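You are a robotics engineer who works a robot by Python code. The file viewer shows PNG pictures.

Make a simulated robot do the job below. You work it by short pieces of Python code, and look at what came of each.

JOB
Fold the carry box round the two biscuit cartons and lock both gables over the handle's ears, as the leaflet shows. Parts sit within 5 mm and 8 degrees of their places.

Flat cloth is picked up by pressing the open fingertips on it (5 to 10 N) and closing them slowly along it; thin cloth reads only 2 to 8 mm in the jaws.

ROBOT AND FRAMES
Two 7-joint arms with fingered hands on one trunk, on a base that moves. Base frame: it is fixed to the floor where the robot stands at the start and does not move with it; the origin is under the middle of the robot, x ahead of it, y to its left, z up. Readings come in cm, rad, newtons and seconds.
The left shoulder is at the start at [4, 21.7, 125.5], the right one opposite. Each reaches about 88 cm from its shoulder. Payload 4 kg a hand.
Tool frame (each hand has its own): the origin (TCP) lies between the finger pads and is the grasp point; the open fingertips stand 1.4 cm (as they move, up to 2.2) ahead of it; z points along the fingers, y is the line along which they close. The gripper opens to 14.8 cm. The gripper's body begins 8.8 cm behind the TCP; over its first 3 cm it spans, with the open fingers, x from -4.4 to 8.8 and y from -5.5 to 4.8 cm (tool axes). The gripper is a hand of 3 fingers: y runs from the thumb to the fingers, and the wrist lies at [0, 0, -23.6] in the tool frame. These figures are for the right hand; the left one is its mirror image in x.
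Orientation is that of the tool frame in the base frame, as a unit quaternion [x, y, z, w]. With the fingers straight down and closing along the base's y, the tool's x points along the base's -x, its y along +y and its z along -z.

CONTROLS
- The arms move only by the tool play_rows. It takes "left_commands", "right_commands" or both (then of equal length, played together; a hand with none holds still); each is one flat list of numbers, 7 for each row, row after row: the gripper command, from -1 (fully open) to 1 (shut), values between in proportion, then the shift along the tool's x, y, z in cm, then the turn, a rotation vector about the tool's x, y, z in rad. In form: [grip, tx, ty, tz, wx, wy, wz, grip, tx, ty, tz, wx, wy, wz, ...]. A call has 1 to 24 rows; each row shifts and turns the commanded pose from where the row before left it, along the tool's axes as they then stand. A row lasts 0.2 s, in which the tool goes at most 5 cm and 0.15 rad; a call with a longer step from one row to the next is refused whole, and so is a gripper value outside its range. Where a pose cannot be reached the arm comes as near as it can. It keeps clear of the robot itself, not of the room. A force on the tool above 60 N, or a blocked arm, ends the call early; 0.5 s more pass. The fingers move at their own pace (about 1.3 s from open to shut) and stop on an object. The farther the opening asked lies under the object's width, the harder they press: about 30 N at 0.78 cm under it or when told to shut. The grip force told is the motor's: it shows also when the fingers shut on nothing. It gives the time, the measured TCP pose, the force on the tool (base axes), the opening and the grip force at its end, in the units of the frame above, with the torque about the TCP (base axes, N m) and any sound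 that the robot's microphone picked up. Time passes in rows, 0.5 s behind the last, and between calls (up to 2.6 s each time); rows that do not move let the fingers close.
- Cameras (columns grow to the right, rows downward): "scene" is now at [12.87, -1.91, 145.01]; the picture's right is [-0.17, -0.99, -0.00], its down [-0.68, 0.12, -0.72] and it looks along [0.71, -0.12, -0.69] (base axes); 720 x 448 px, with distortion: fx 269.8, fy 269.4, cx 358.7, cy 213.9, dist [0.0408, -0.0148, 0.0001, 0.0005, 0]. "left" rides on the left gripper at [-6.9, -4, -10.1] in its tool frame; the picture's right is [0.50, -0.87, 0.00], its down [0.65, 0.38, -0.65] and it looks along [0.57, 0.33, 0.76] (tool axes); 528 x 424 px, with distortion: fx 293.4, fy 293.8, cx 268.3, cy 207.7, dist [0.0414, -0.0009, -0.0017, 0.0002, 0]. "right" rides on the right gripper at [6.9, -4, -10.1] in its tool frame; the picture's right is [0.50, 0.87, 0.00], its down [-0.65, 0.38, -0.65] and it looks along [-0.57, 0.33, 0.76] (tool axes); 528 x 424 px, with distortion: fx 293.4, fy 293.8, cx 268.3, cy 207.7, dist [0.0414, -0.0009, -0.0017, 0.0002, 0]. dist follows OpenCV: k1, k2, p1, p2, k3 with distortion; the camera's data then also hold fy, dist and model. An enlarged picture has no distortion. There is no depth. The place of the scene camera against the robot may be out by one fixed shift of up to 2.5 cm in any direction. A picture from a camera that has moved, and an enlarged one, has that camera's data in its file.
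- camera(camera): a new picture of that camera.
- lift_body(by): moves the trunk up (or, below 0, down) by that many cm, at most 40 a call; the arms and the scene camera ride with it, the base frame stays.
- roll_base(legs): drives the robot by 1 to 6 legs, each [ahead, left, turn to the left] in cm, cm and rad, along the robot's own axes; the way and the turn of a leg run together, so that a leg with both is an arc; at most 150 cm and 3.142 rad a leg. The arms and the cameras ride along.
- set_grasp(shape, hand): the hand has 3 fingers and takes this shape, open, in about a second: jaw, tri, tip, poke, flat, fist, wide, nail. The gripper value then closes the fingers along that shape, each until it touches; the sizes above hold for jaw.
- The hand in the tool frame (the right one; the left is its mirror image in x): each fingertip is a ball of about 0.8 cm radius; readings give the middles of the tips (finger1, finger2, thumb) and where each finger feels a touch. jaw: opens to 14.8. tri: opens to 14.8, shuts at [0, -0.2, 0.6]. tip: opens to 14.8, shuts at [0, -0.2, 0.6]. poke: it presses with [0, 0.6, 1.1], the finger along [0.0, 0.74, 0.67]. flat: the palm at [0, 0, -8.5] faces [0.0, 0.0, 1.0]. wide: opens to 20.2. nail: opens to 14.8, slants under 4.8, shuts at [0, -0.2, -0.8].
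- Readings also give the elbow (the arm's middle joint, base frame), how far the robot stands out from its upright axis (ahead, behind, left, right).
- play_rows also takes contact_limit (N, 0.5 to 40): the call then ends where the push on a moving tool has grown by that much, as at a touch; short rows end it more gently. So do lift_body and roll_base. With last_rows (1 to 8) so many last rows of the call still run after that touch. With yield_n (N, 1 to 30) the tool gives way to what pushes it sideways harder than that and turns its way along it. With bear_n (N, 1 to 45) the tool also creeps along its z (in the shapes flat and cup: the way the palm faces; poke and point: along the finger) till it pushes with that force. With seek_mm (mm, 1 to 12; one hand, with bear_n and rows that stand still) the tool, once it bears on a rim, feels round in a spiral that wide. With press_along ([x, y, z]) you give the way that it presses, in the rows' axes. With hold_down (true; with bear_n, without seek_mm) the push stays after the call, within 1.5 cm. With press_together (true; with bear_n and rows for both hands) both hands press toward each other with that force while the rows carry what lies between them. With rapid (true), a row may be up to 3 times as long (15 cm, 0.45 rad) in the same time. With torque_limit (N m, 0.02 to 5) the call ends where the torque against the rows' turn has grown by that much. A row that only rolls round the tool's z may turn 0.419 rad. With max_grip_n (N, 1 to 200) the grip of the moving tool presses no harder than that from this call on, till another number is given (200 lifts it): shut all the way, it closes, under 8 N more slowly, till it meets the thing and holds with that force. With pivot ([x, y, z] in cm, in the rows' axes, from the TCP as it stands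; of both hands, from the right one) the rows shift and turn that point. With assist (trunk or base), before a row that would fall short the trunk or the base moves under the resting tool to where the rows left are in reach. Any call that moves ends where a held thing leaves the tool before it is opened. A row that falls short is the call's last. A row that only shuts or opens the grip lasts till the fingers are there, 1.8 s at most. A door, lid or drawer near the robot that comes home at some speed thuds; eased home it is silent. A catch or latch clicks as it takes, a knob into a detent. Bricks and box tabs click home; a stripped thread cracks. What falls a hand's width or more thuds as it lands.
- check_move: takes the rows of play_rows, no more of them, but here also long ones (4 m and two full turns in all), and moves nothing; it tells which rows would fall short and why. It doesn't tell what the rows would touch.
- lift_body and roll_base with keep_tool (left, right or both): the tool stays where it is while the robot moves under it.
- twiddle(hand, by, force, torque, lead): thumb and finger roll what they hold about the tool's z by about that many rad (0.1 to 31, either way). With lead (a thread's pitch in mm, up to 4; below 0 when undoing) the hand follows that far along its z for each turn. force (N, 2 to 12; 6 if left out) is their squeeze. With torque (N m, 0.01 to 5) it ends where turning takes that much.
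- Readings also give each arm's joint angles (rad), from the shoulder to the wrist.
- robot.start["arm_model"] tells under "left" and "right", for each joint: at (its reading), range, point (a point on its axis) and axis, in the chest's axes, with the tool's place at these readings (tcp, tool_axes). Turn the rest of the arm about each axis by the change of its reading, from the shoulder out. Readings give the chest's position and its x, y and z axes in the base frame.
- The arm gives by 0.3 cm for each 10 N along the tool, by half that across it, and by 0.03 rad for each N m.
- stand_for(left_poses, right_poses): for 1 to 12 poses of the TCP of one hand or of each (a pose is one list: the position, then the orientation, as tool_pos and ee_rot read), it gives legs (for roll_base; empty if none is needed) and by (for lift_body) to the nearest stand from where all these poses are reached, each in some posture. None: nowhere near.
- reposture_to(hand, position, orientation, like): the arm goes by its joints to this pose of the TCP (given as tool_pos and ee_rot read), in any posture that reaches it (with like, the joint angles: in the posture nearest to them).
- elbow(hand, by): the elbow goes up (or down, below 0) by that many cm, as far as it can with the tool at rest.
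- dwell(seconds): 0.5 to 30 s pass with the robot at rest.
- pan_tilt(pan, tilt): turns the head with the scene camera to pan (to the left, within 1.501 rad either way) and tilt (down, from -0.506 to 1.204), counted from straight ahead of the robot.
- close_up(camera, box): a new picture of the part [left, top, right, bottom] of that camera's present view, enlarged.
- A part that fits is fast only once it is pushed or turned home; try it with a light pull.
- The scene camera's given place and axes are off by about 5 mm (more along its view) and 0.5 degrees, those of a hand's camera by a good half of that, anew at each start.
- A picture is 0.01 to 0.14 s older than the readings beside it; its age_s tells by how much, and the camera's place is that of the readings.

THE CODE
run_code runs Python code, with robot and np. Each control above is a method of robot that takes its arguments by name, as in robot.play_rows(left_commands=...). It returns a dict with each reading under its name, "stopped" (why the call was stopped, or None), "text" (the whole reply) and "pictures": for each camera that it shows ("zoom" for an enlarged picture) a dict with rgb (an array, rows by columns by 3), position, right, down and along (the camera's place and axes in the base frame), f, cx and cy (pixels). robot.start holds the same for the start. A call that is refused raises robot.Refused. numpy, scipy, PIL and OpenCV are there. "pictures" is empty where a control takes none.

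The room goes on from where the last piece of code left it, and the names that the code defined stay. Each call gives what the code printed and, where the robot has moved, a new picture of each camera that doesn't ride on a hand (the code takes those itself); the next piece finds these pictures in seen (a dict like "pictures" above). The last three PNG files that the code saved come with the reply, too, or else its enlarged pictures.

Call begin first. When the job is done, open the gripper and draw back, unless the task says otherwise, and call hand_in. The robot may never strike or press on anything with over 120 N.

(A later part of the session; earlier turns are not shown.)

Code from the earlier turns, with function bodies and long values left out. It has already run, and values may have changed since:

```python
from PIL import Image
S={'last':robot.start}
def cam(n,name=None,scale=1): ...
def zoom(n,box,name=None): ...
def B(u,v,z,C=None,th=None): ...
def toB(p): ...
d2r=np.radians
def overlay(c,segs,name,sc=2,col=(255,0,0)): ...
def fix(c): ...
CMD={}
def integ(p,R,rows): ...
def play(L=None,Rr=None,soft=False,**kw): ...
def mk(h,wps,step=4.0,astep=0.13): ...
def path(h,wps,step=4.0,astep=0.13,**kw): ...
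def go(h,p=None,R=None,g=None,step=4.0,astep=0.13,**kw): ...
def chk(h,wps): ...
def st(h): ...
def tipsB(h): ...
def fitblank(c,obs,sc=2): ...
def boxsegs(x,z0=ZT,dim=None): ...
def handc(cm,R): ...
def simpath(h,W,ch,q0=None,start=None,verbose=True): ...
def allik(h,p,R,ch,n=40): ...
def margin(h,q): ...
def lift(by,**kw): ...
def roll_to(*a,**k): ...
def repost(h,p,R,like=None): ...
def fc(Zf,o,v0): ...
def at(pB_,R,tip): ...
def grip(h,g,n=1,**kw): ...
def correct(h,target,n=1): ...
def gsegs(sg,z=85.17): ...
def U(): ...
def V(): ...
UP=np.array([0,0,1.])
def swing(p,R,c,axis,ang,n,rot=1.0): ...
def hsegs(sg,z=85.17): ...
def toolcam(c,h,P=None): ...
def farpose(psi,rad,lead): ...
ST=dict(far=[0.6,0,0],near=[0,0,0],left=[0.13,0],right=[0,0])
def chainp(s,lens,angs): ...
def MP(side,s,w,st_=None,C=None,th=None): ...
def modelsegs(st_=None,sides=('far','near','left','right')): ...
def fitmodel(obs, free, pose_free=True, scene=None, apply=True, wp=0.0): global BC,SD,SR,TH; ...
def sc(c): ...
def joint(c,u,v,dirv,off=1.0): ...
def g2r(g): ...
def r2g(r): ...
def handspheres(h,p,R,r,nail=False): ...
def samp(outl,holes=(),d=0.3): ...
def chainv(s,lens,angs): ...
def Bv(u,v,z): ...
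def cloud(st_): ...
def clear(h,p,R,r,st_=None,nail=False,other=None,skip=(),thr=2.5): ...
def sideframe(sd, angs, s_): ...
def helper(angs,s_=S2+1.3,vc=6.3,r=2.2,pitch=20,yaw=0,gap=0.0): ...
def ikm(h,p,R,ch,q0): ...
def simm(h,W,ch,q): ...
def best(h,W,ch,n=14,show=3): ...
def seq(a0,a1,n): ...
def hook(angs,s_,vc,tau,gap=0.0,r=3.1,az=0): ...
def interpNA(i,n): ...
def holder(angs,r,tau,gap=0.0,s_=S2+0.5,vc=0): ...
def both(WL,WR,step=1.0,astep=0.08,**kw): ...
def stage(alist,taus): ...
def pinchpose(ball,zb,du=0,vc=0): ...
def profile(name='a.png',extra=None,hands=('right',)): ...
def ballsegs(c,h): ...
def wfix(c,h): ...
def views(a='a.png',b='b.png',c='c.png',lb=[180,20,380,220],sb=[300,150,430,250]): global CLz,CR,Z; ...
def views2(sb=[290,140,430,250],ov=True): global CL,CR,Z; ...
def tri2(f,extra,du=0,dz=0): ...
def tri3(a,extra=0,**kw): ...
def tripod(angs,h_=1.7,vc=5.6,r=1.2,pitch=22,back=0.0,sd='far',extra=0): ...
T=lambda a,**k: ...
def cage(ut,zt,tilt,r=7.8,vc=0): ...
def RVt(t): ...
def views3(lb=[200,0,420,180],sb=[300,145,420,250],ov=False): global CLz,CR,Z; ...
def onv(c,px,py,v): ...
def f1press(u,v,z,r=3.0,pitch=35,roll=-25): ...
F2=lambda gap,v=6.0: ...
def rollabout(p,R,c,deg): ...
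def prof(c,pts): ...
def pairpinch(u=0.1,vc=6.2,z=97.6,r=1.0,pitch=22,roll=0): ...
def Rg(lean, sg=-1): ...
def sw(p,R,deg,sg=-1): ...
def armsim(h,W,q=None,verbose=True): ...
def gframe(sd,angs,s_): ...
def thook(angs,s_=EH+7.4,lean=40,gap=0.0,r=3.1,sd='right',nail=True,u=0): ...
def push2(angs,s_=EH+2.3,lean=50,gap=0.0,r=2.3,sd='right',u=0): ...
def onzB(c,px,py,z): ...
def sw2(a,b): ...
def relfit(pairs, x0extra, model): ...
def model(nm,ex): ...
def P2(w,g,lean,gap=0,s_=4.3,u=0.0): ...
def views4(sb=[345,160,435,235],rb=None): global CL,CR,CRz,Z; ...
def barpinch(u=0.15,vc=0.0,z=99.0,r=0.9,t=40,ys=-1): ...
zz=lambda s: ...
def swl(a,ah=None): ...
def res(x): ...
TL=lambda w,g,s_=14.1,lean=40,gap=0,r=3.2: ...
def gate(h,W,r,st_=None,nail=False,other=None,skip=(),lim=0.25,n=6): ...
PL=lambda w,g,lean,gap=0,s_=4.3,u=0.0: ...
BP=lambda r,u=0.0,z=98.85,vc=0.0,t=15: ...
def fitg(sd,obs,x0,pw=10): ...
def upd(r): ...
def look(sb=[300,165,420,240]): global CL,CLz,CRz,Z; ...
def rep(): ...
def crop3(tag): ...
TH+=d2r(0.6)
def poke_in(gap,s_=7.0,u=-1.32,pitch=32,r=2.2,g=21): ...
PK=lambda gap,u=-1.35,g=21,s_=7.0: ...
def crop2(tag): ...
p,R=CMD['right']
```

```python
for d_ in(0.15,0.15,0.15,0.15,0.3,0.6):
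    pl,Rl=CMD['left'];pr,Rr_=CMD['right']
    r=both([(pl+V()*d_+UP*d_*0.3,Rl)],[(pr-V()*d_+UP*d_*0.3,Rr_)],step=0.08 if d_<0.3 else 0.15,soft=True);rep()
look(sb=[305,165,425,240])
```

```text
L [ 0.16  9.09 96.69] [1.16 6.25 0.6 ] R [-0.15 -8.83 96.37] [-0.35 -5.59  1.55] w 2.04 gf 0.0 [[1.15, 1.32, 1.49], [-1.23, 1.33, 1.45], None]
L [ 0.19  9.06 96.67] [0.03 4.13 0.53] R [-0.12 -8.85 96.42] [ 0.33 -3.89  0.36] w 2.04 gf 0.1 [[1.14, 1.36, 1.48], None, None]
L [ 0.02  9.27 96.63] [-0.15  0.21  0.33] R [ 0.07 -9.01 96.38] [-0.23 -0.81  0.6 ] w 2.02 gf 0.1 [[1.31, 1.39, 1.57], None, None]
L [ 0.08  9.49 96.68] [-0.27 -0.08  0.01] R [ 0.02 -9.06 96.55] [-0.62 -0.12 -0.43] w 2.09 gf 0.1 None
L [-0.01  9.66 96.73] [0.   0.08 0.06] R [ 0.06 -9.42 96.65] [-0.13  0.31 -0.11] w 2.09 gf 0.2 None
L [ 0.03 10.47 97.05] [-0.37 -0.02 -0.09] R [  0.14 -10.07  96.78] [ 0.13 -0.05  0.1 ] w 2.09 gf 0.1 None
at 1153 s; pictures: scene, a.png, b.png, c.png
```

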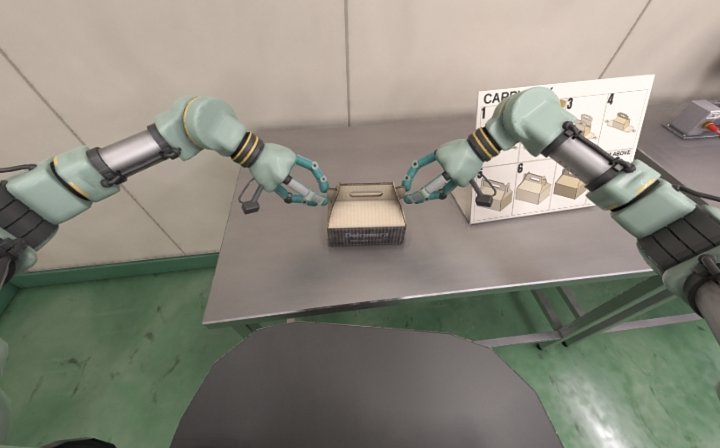

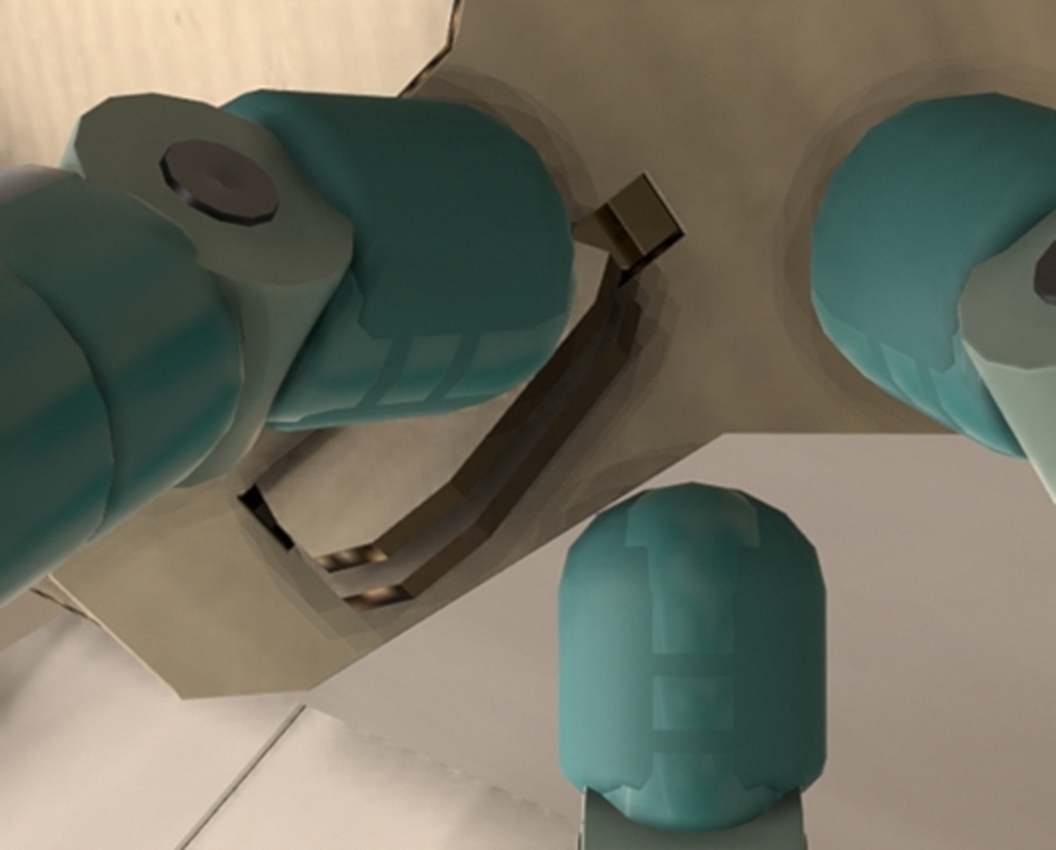

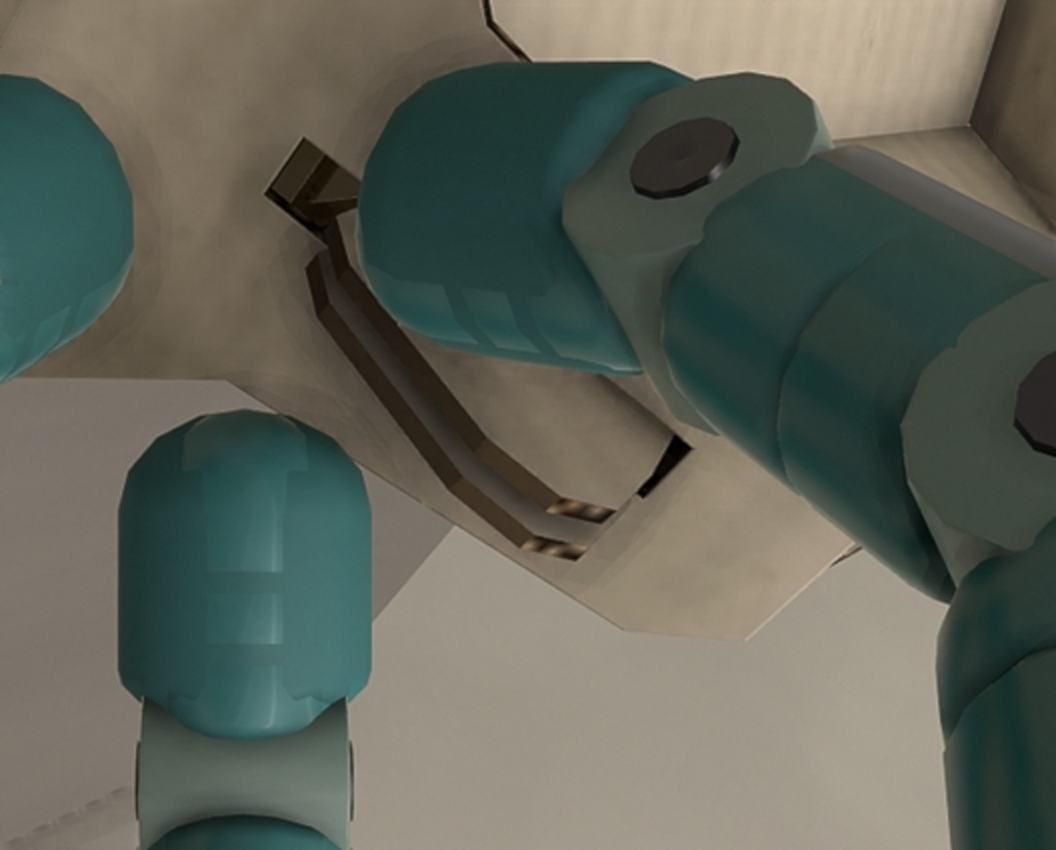

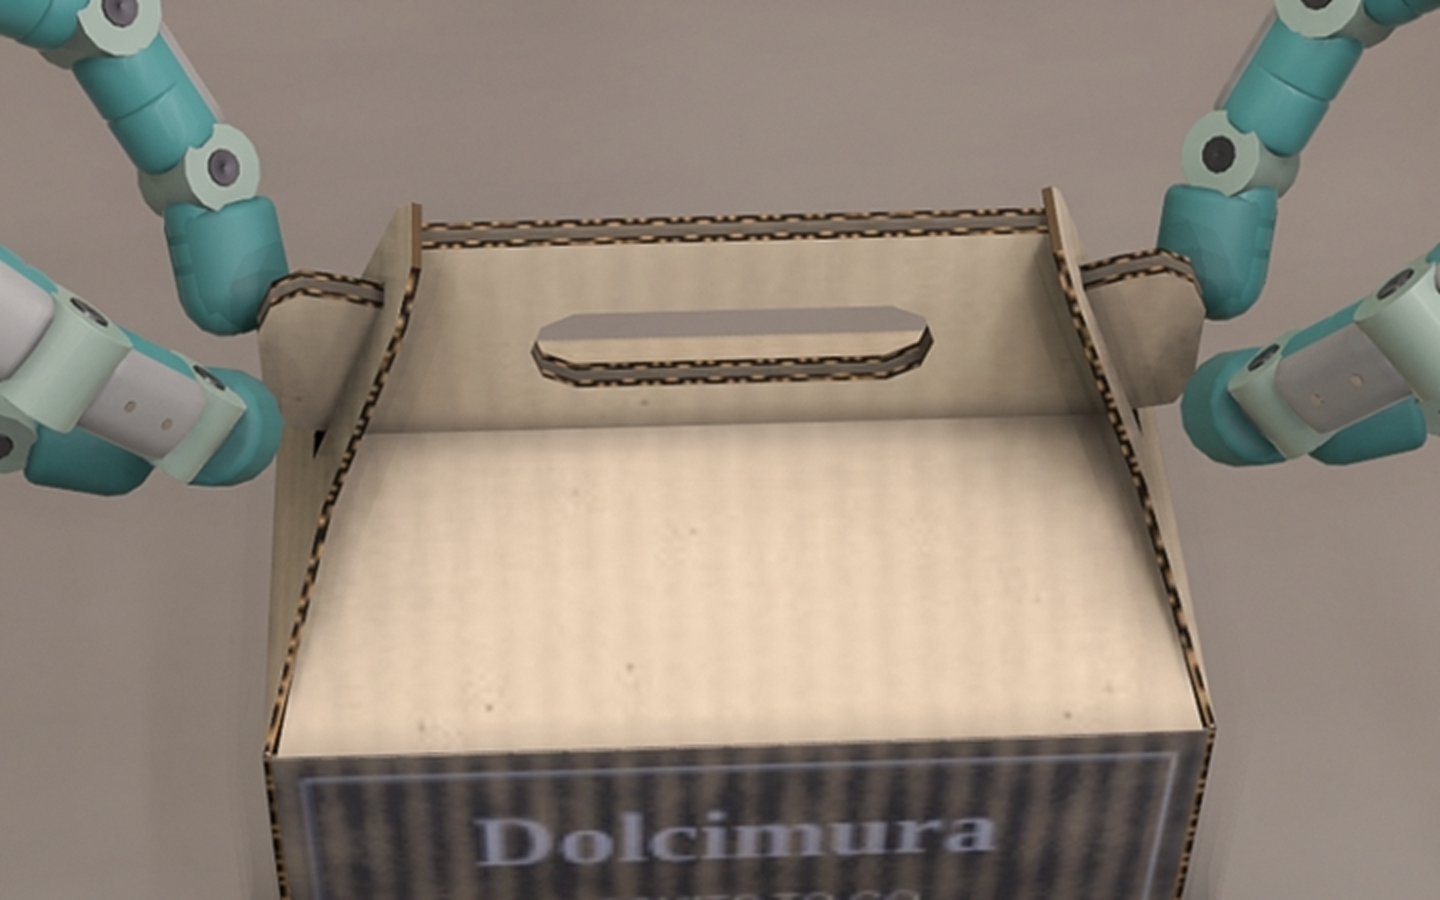

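```python
ST['left']=[d2r(90),d2r(23)];ST['right']=[d2r(90),d2r(23)]
WL=[(B(0,14,99),Rg(42,1)),(B(-2,19,106),Rg(42,1))]
WR=[(B(0.1,-13,99),Rg(42,-1)),(B(-3,-15,108),Rg(35,-1))]
print(clear('right',*WR[-1],8.2),clear('left',*WL[-1],8.2))
ok=gate('left',WL,1.8) and gate('right',WR,1.8) and chk('left',WL) and chk('right',WR)
armsim('right',WR)
if ok:
    both(WL[:1],WR[:1],step=0.7);both(WL[1:],WR[1:],step=2)
    a=zoom('scene',[310,165,425,255],'a.png')
    r=upd(robot.dwell(seconds=20));print([l for l in r['text'].split('\n') if 'heard' in l])
    b=zoom('scene',[310,165,425,255],'b.png')
    print(np.abs(a['rgb'].astype(int)-b['rgb']).mean())
    Z=b;overlay(fix(b),modelsegs(),'c.png')
```

```text
{} {}
worst (1.1, 'far', ('f2tip', 1.1))
worst (0.7, 'near', ('f1tip', 0.7))
every row is in reach
every row is in reach
[ 1.16  0.65 -1.03  1.46  2.33 -1.67 -0.48] 0.0 elb [-24.39 -41.06 110.98] wr [  0.09 -28.78 116.5 ] leaf 11.2
[ 1.4   0.74 -1.11  1.62  2.47 -1.81 -0.22] 0.0 elb [-24.73 -43.49 118.07] wr [ -3.01 -28.53 127.29] leaf 13.9
[]
1.243982510288066
at 1177 s; pictures: scene, a.png, b.png, c.png
```

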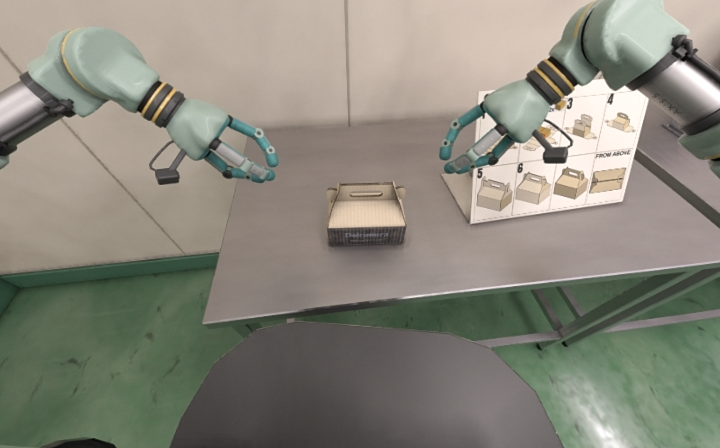

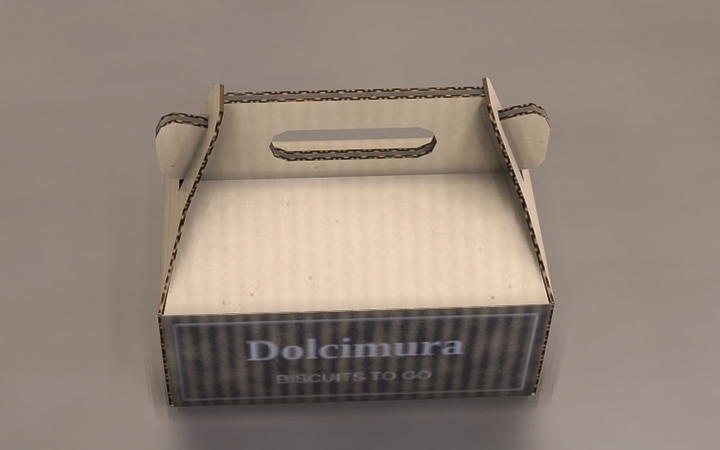

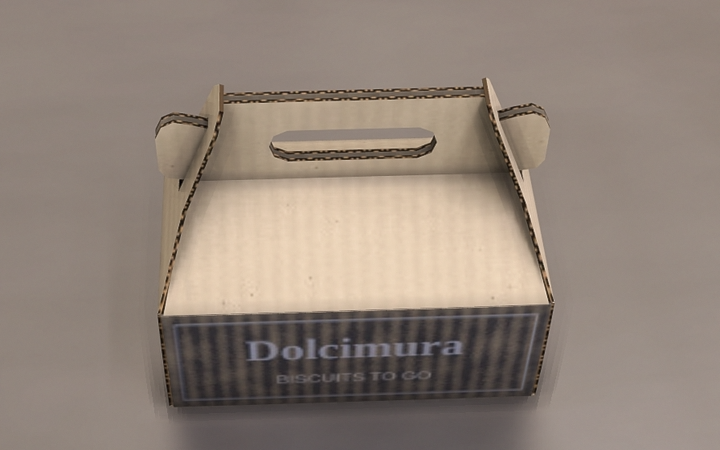

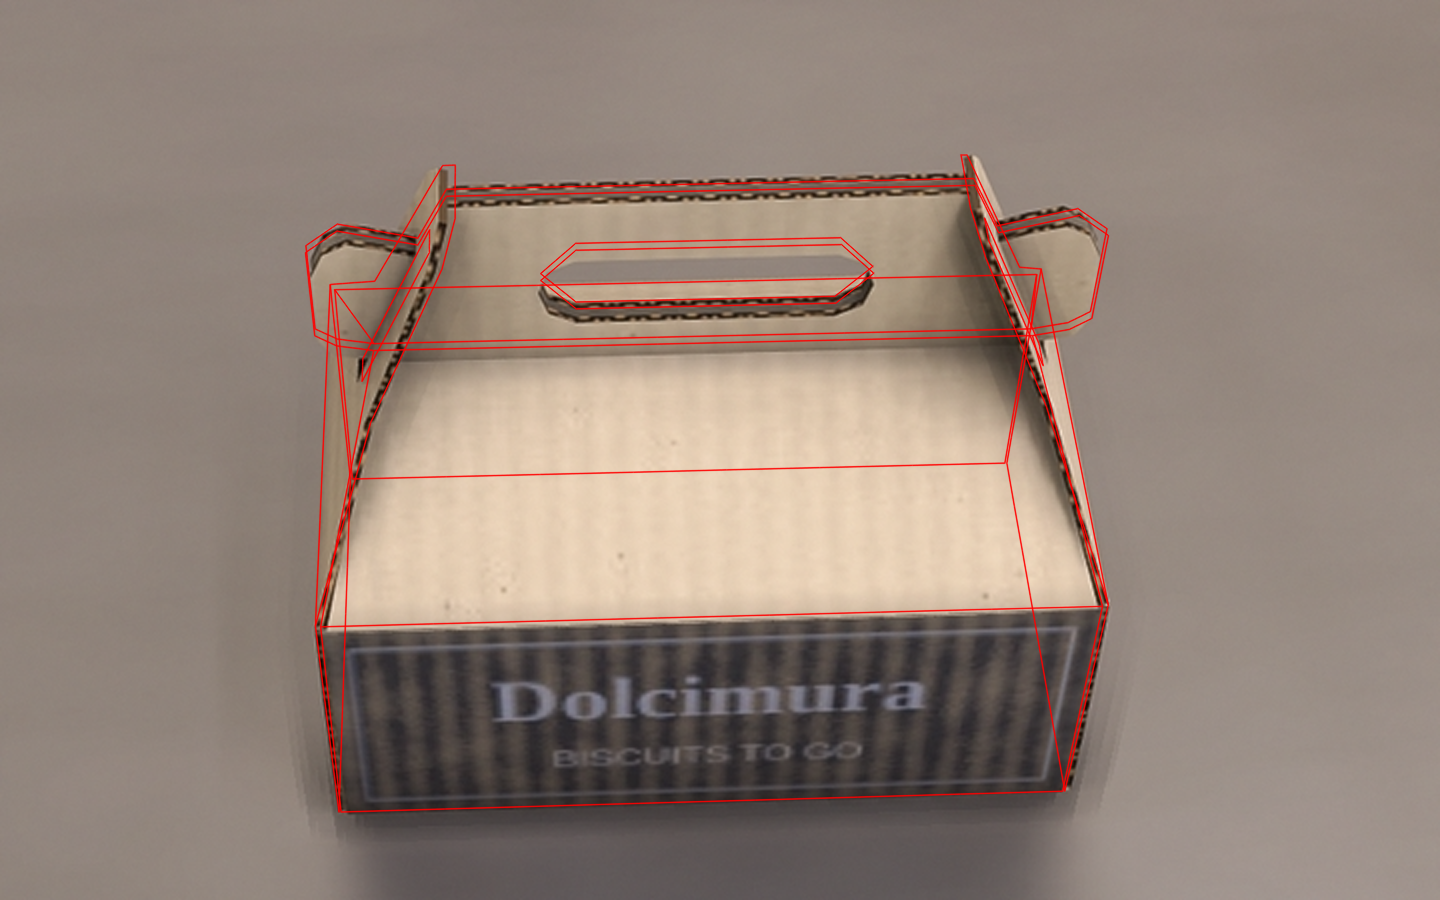

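```python
pe,Re=P2(90,23,42,u=-0.03)
tm=toB(pe+Re.apply([0,0.88,0.6]));pe=pe+V()*(-7.8-tm[1])+UP*(97.3-tm[2])
WR=[(B(0,-13,100),Re),(pe-V()*1.5+UP*0.3,Re)]
WL=[(B(0,14,99),Rg(42,1)),PL(90,23,42,gap=1.0)]
if gate('left',WL,1.8) and gate('right',WR,1.8):
    both(WL[:1],WR[:1],step=2);both(WL[1:],WR[1:],step=0.7)
    r=go('right',pe,Re,step=0.2,contact_limit=1.5,soft=True);rep();print(tipsB('right'),tipsB('left'))
    a=zoom('scene',[315,170,420,235],'a.png')
    if not r['stopped']:
        grip('right',1,6,max_grip_n=5,soft=True);rep();print(tipsB('right'))
        upd(robot.dwell(seconds=4))
        b=zoom('scene',[315,170,420,235],'b.png')
        zoom('left',[160,120,330,256],'c.png')
```

```text
worst (0.6, 'far', ('f2tip', 0.6))
worst (0.8, 'far', ('f2tip', 0.8))
L [-0.02  9.73 96.91] [ 0.17 -0.2   0.25] R [-0.07 -9.14 97.09] [ 0.25 -0.01  0.17] w 2.09 gf 0.0 None
[[ -1.65  -8.01  97.3 ]
 [  1.46  -8.05  97.22]
 [ -0.05 -10.06  95.48]] [[-1.5   8.73 97.14]
 [ 1.6   8.57 97.14]
 [-0.05 10.69 95.31]]
L [-0.02  9.74 96.91] [ 0.14 -0.13 -0.27] R [-0.07 -9.1  97.1 ] [0.13 0.97 0.52] w 0.23 gf 4.9 [[0.19, 0.25, 0.61], [-0.27, 0.32, 0.59], None]
[[-0.81 -8.31 96.95]
 [ 0.71 -8.44 96.88]
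 [-0.08 -9.23 96.38]]
at 1189 s; pictures: scene, a.png, b.png, c.png
```

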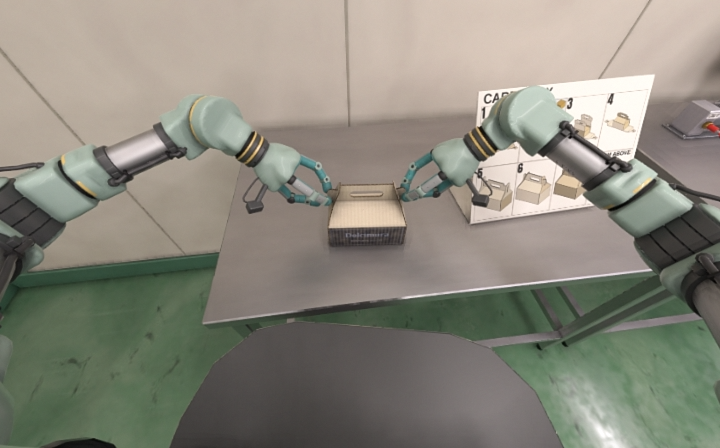

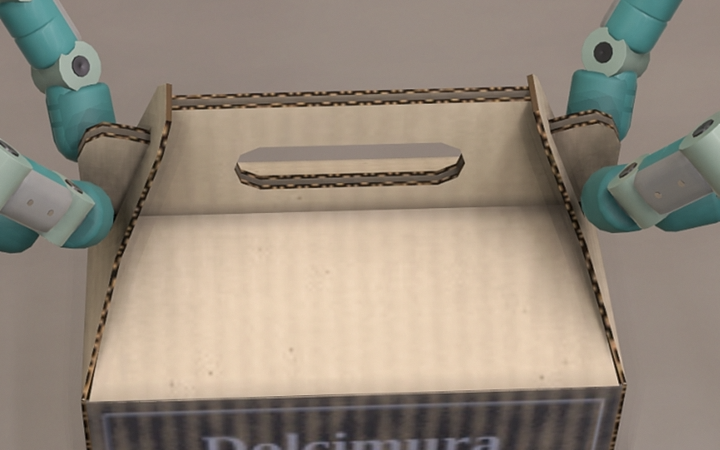

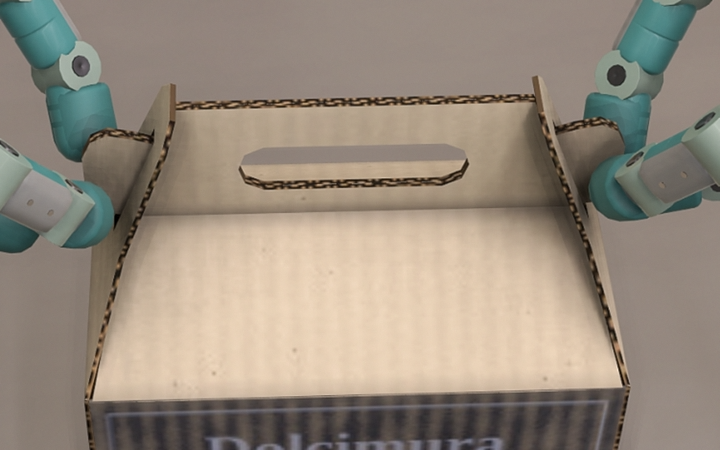

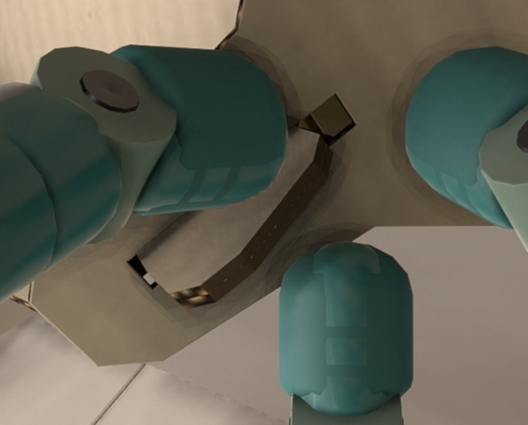

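```python
grip('right',r2g(1.75),4,soft=True);rep()
WL=[(B(0,14,99),Rg(42,1)),(B(-4,22,110),Rg(42,1))]
WR=[(B(0,-13.3,99.5),Rg(42,-1)),(B(-8,-14,114),Rg(30,-1))]
print(clear('right',*WR[-1],8.2,thr=6),clear('left',*WL[-1],8.2,thr=6))
ok=gate('left',WL,1.8) and gate('right',WR,1.8) and chk('left',WL) and chk('right',WR)
if ok:
    both(WL[:1],WR[:1],step=0.6);both(WL[1:],WR[1:],step=2)
    play([[-1,0,0,0,0,0,0]]*3,[[-1,0,0,0,0,0,0]]*3,max_grip_n=200)
    r=upd(robot.dwell(seconds=10));rep();print(S['last']['left_grip_width'],S['last']['right_grip_width'])
    b=zoom('scene',[310,165,425,255]);overlay(fix(b),[],'a.png')
    c=zoom('scene',[440,60,680,240]);overlay(fix(c),[],'b.png')
    CL=wfix(cam('left'),'left');CR=wfix(cam('right'),'right')
    Image.fromarray(np.hstack([CL['rgb'],CR['rgb']])).save('c.png')
```

```text
L [-0.02  9.73 96.91] [-0.06 -0.13 -0.2 ] R [-0.07 -9.14 97.09] [-0.06  0.03 -0.55] w 2.15 gf 0.0 None
{} {}
worst (0.8, 'far', ('f2tip', 0.8))
worst (0.6, 'far', ('f2tip', 0.6))
every row is in reach
every row is in reach
L [ -3.86  22.03 109.79] [ 0.1  -0.18  0.44] R [ -8.27 -14.15 113.76] [0.02 0.12 0.  ] w 14.72 gf 0.1 None
14.65 14.72
at 1209 s; pictures: scene, a.png, b.png, c.png
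```

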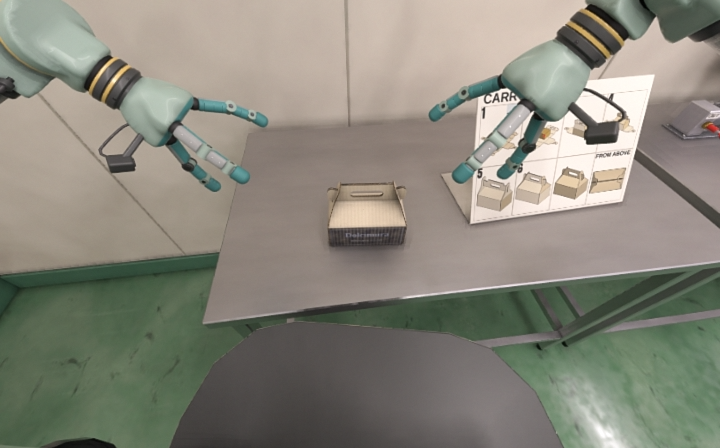

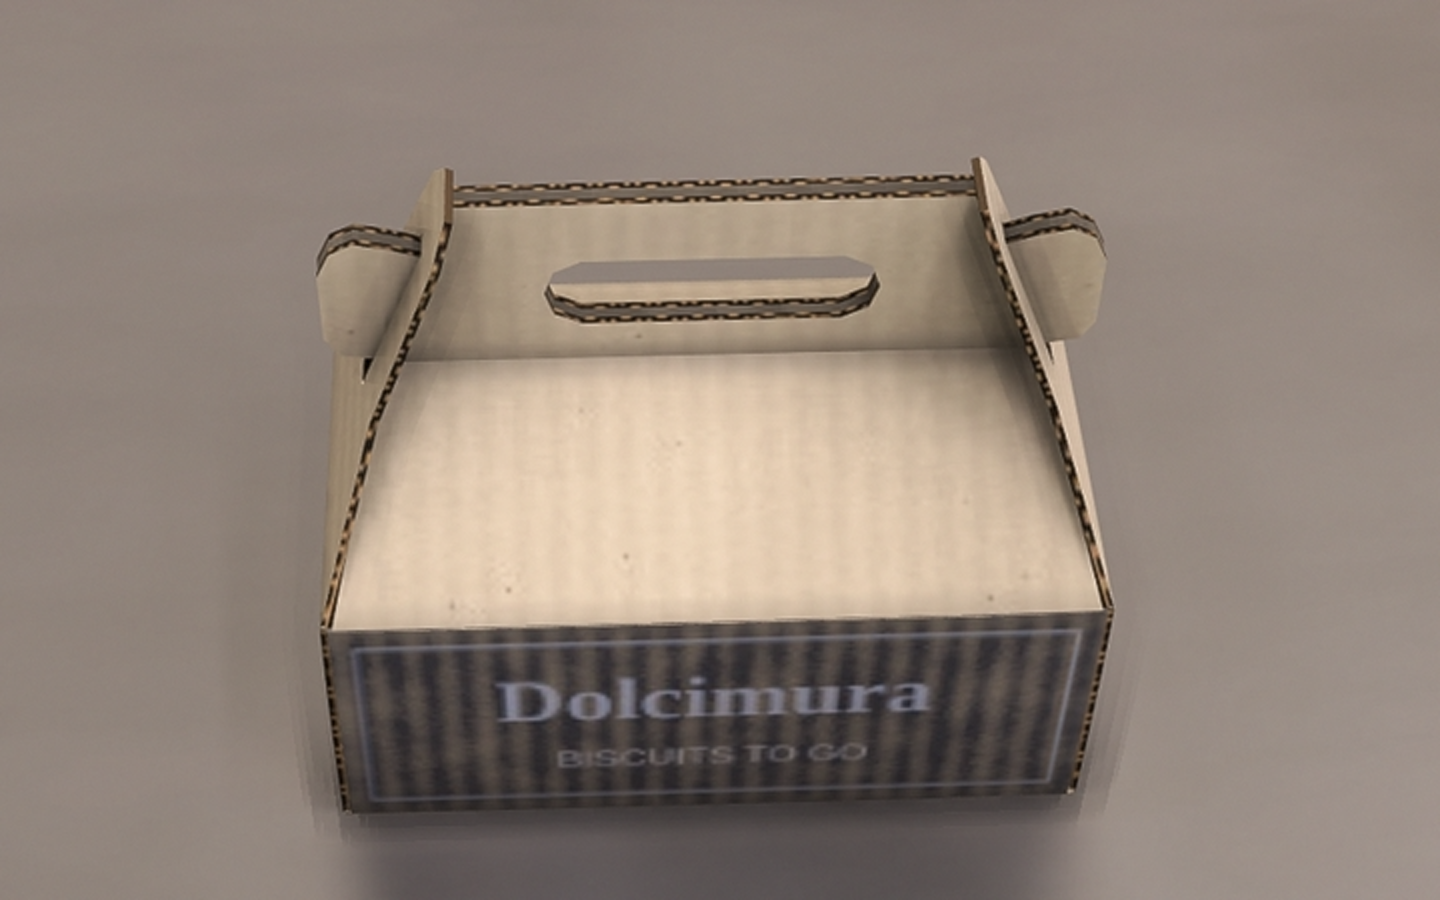

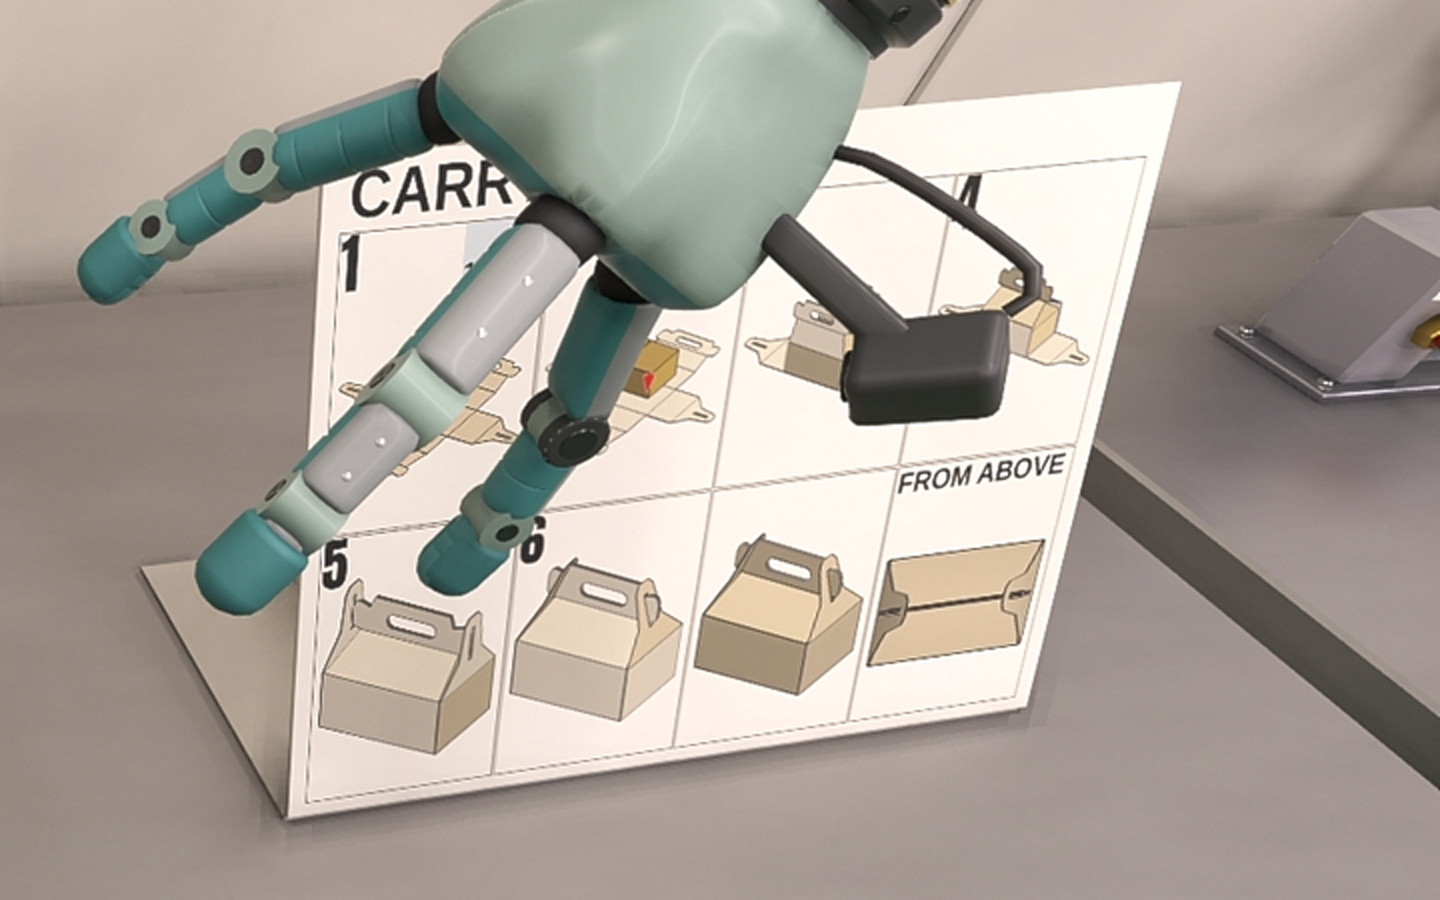

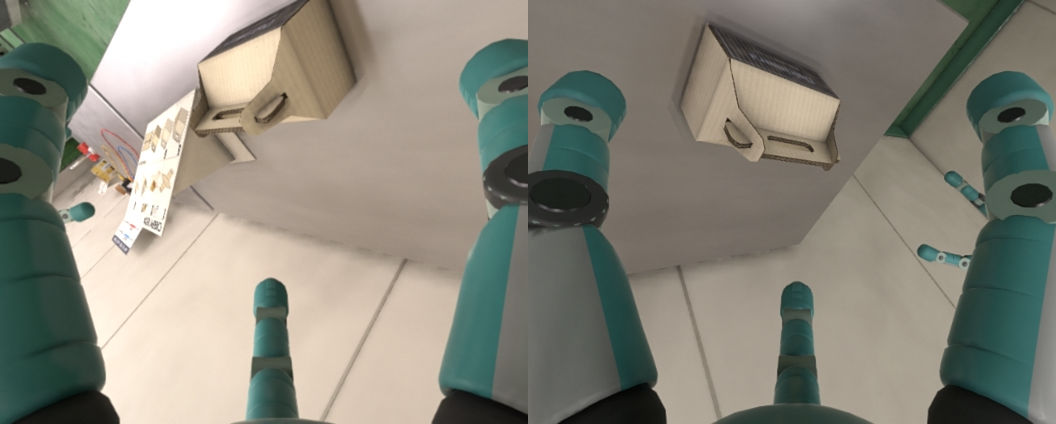

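```python
BC=B(0,-0.13,85.2)
nom={'far':[d2r(90),d2r(56),d2r(-56)],'near':[d2r(90),d2r(56),d2r(-56)],'left':[d2r(90),d2r(22)],'right':[d2r(90),d2r(22)]}
a=wfix(zoom('left',[185,0,370,148]),'left');overlay(a,modelsegs(nom),'a.png')
b=wfix(zoom('right',[135,15,330,172]),'right');overlay(b,modelsegs(nom),'b.png')
print('box centre',BC[:2],'moved',np.linalg.norm(BC[:2]-[67.7,-14.2]),'turned',np.degrees(TH)+10.7)
```

```text
box centre [ 66.63 -14.57] moved 1.129528996298391 turned 7.9508968227295185
at 1209 s; pictures: a.png, b.png
```

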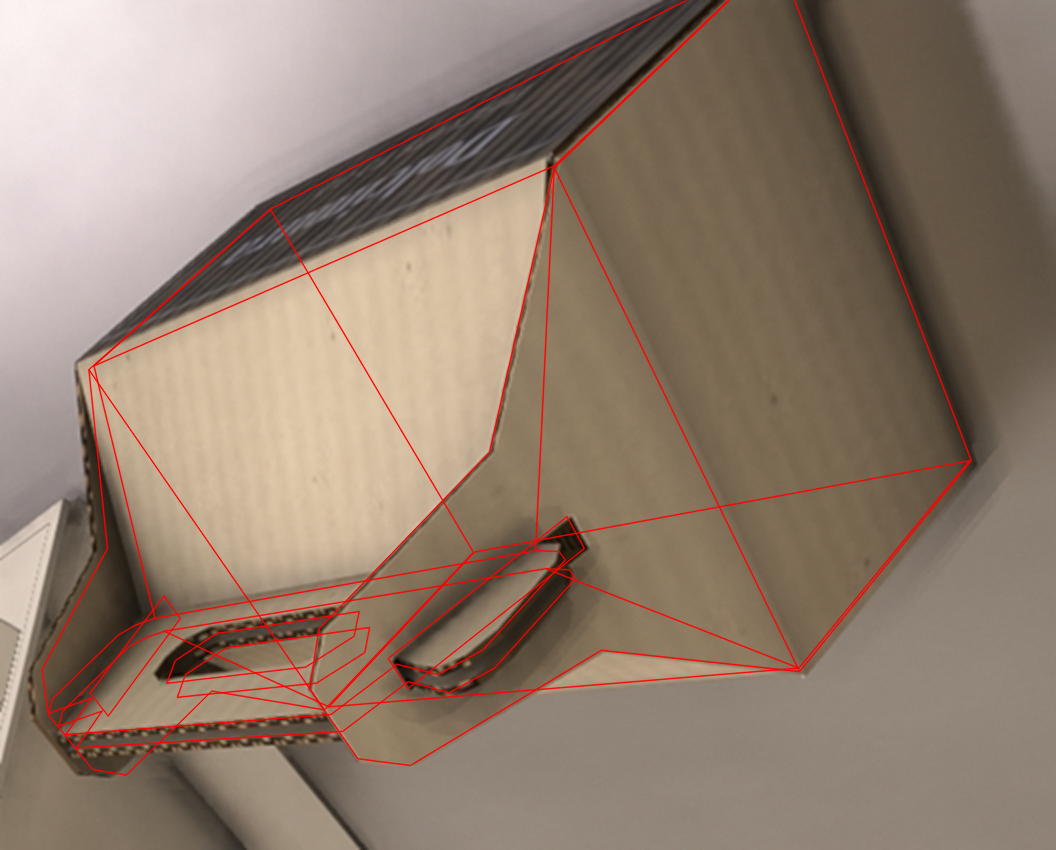

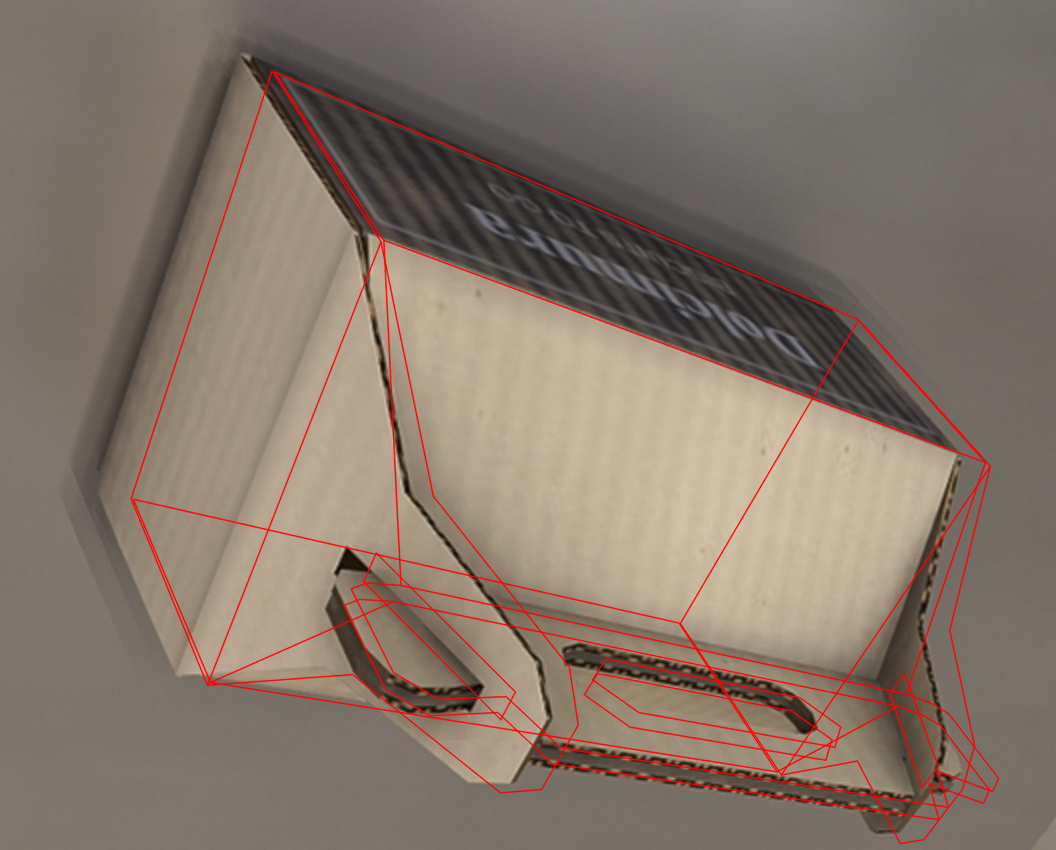

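Request:
hand_in()

```text
Handed in.
```

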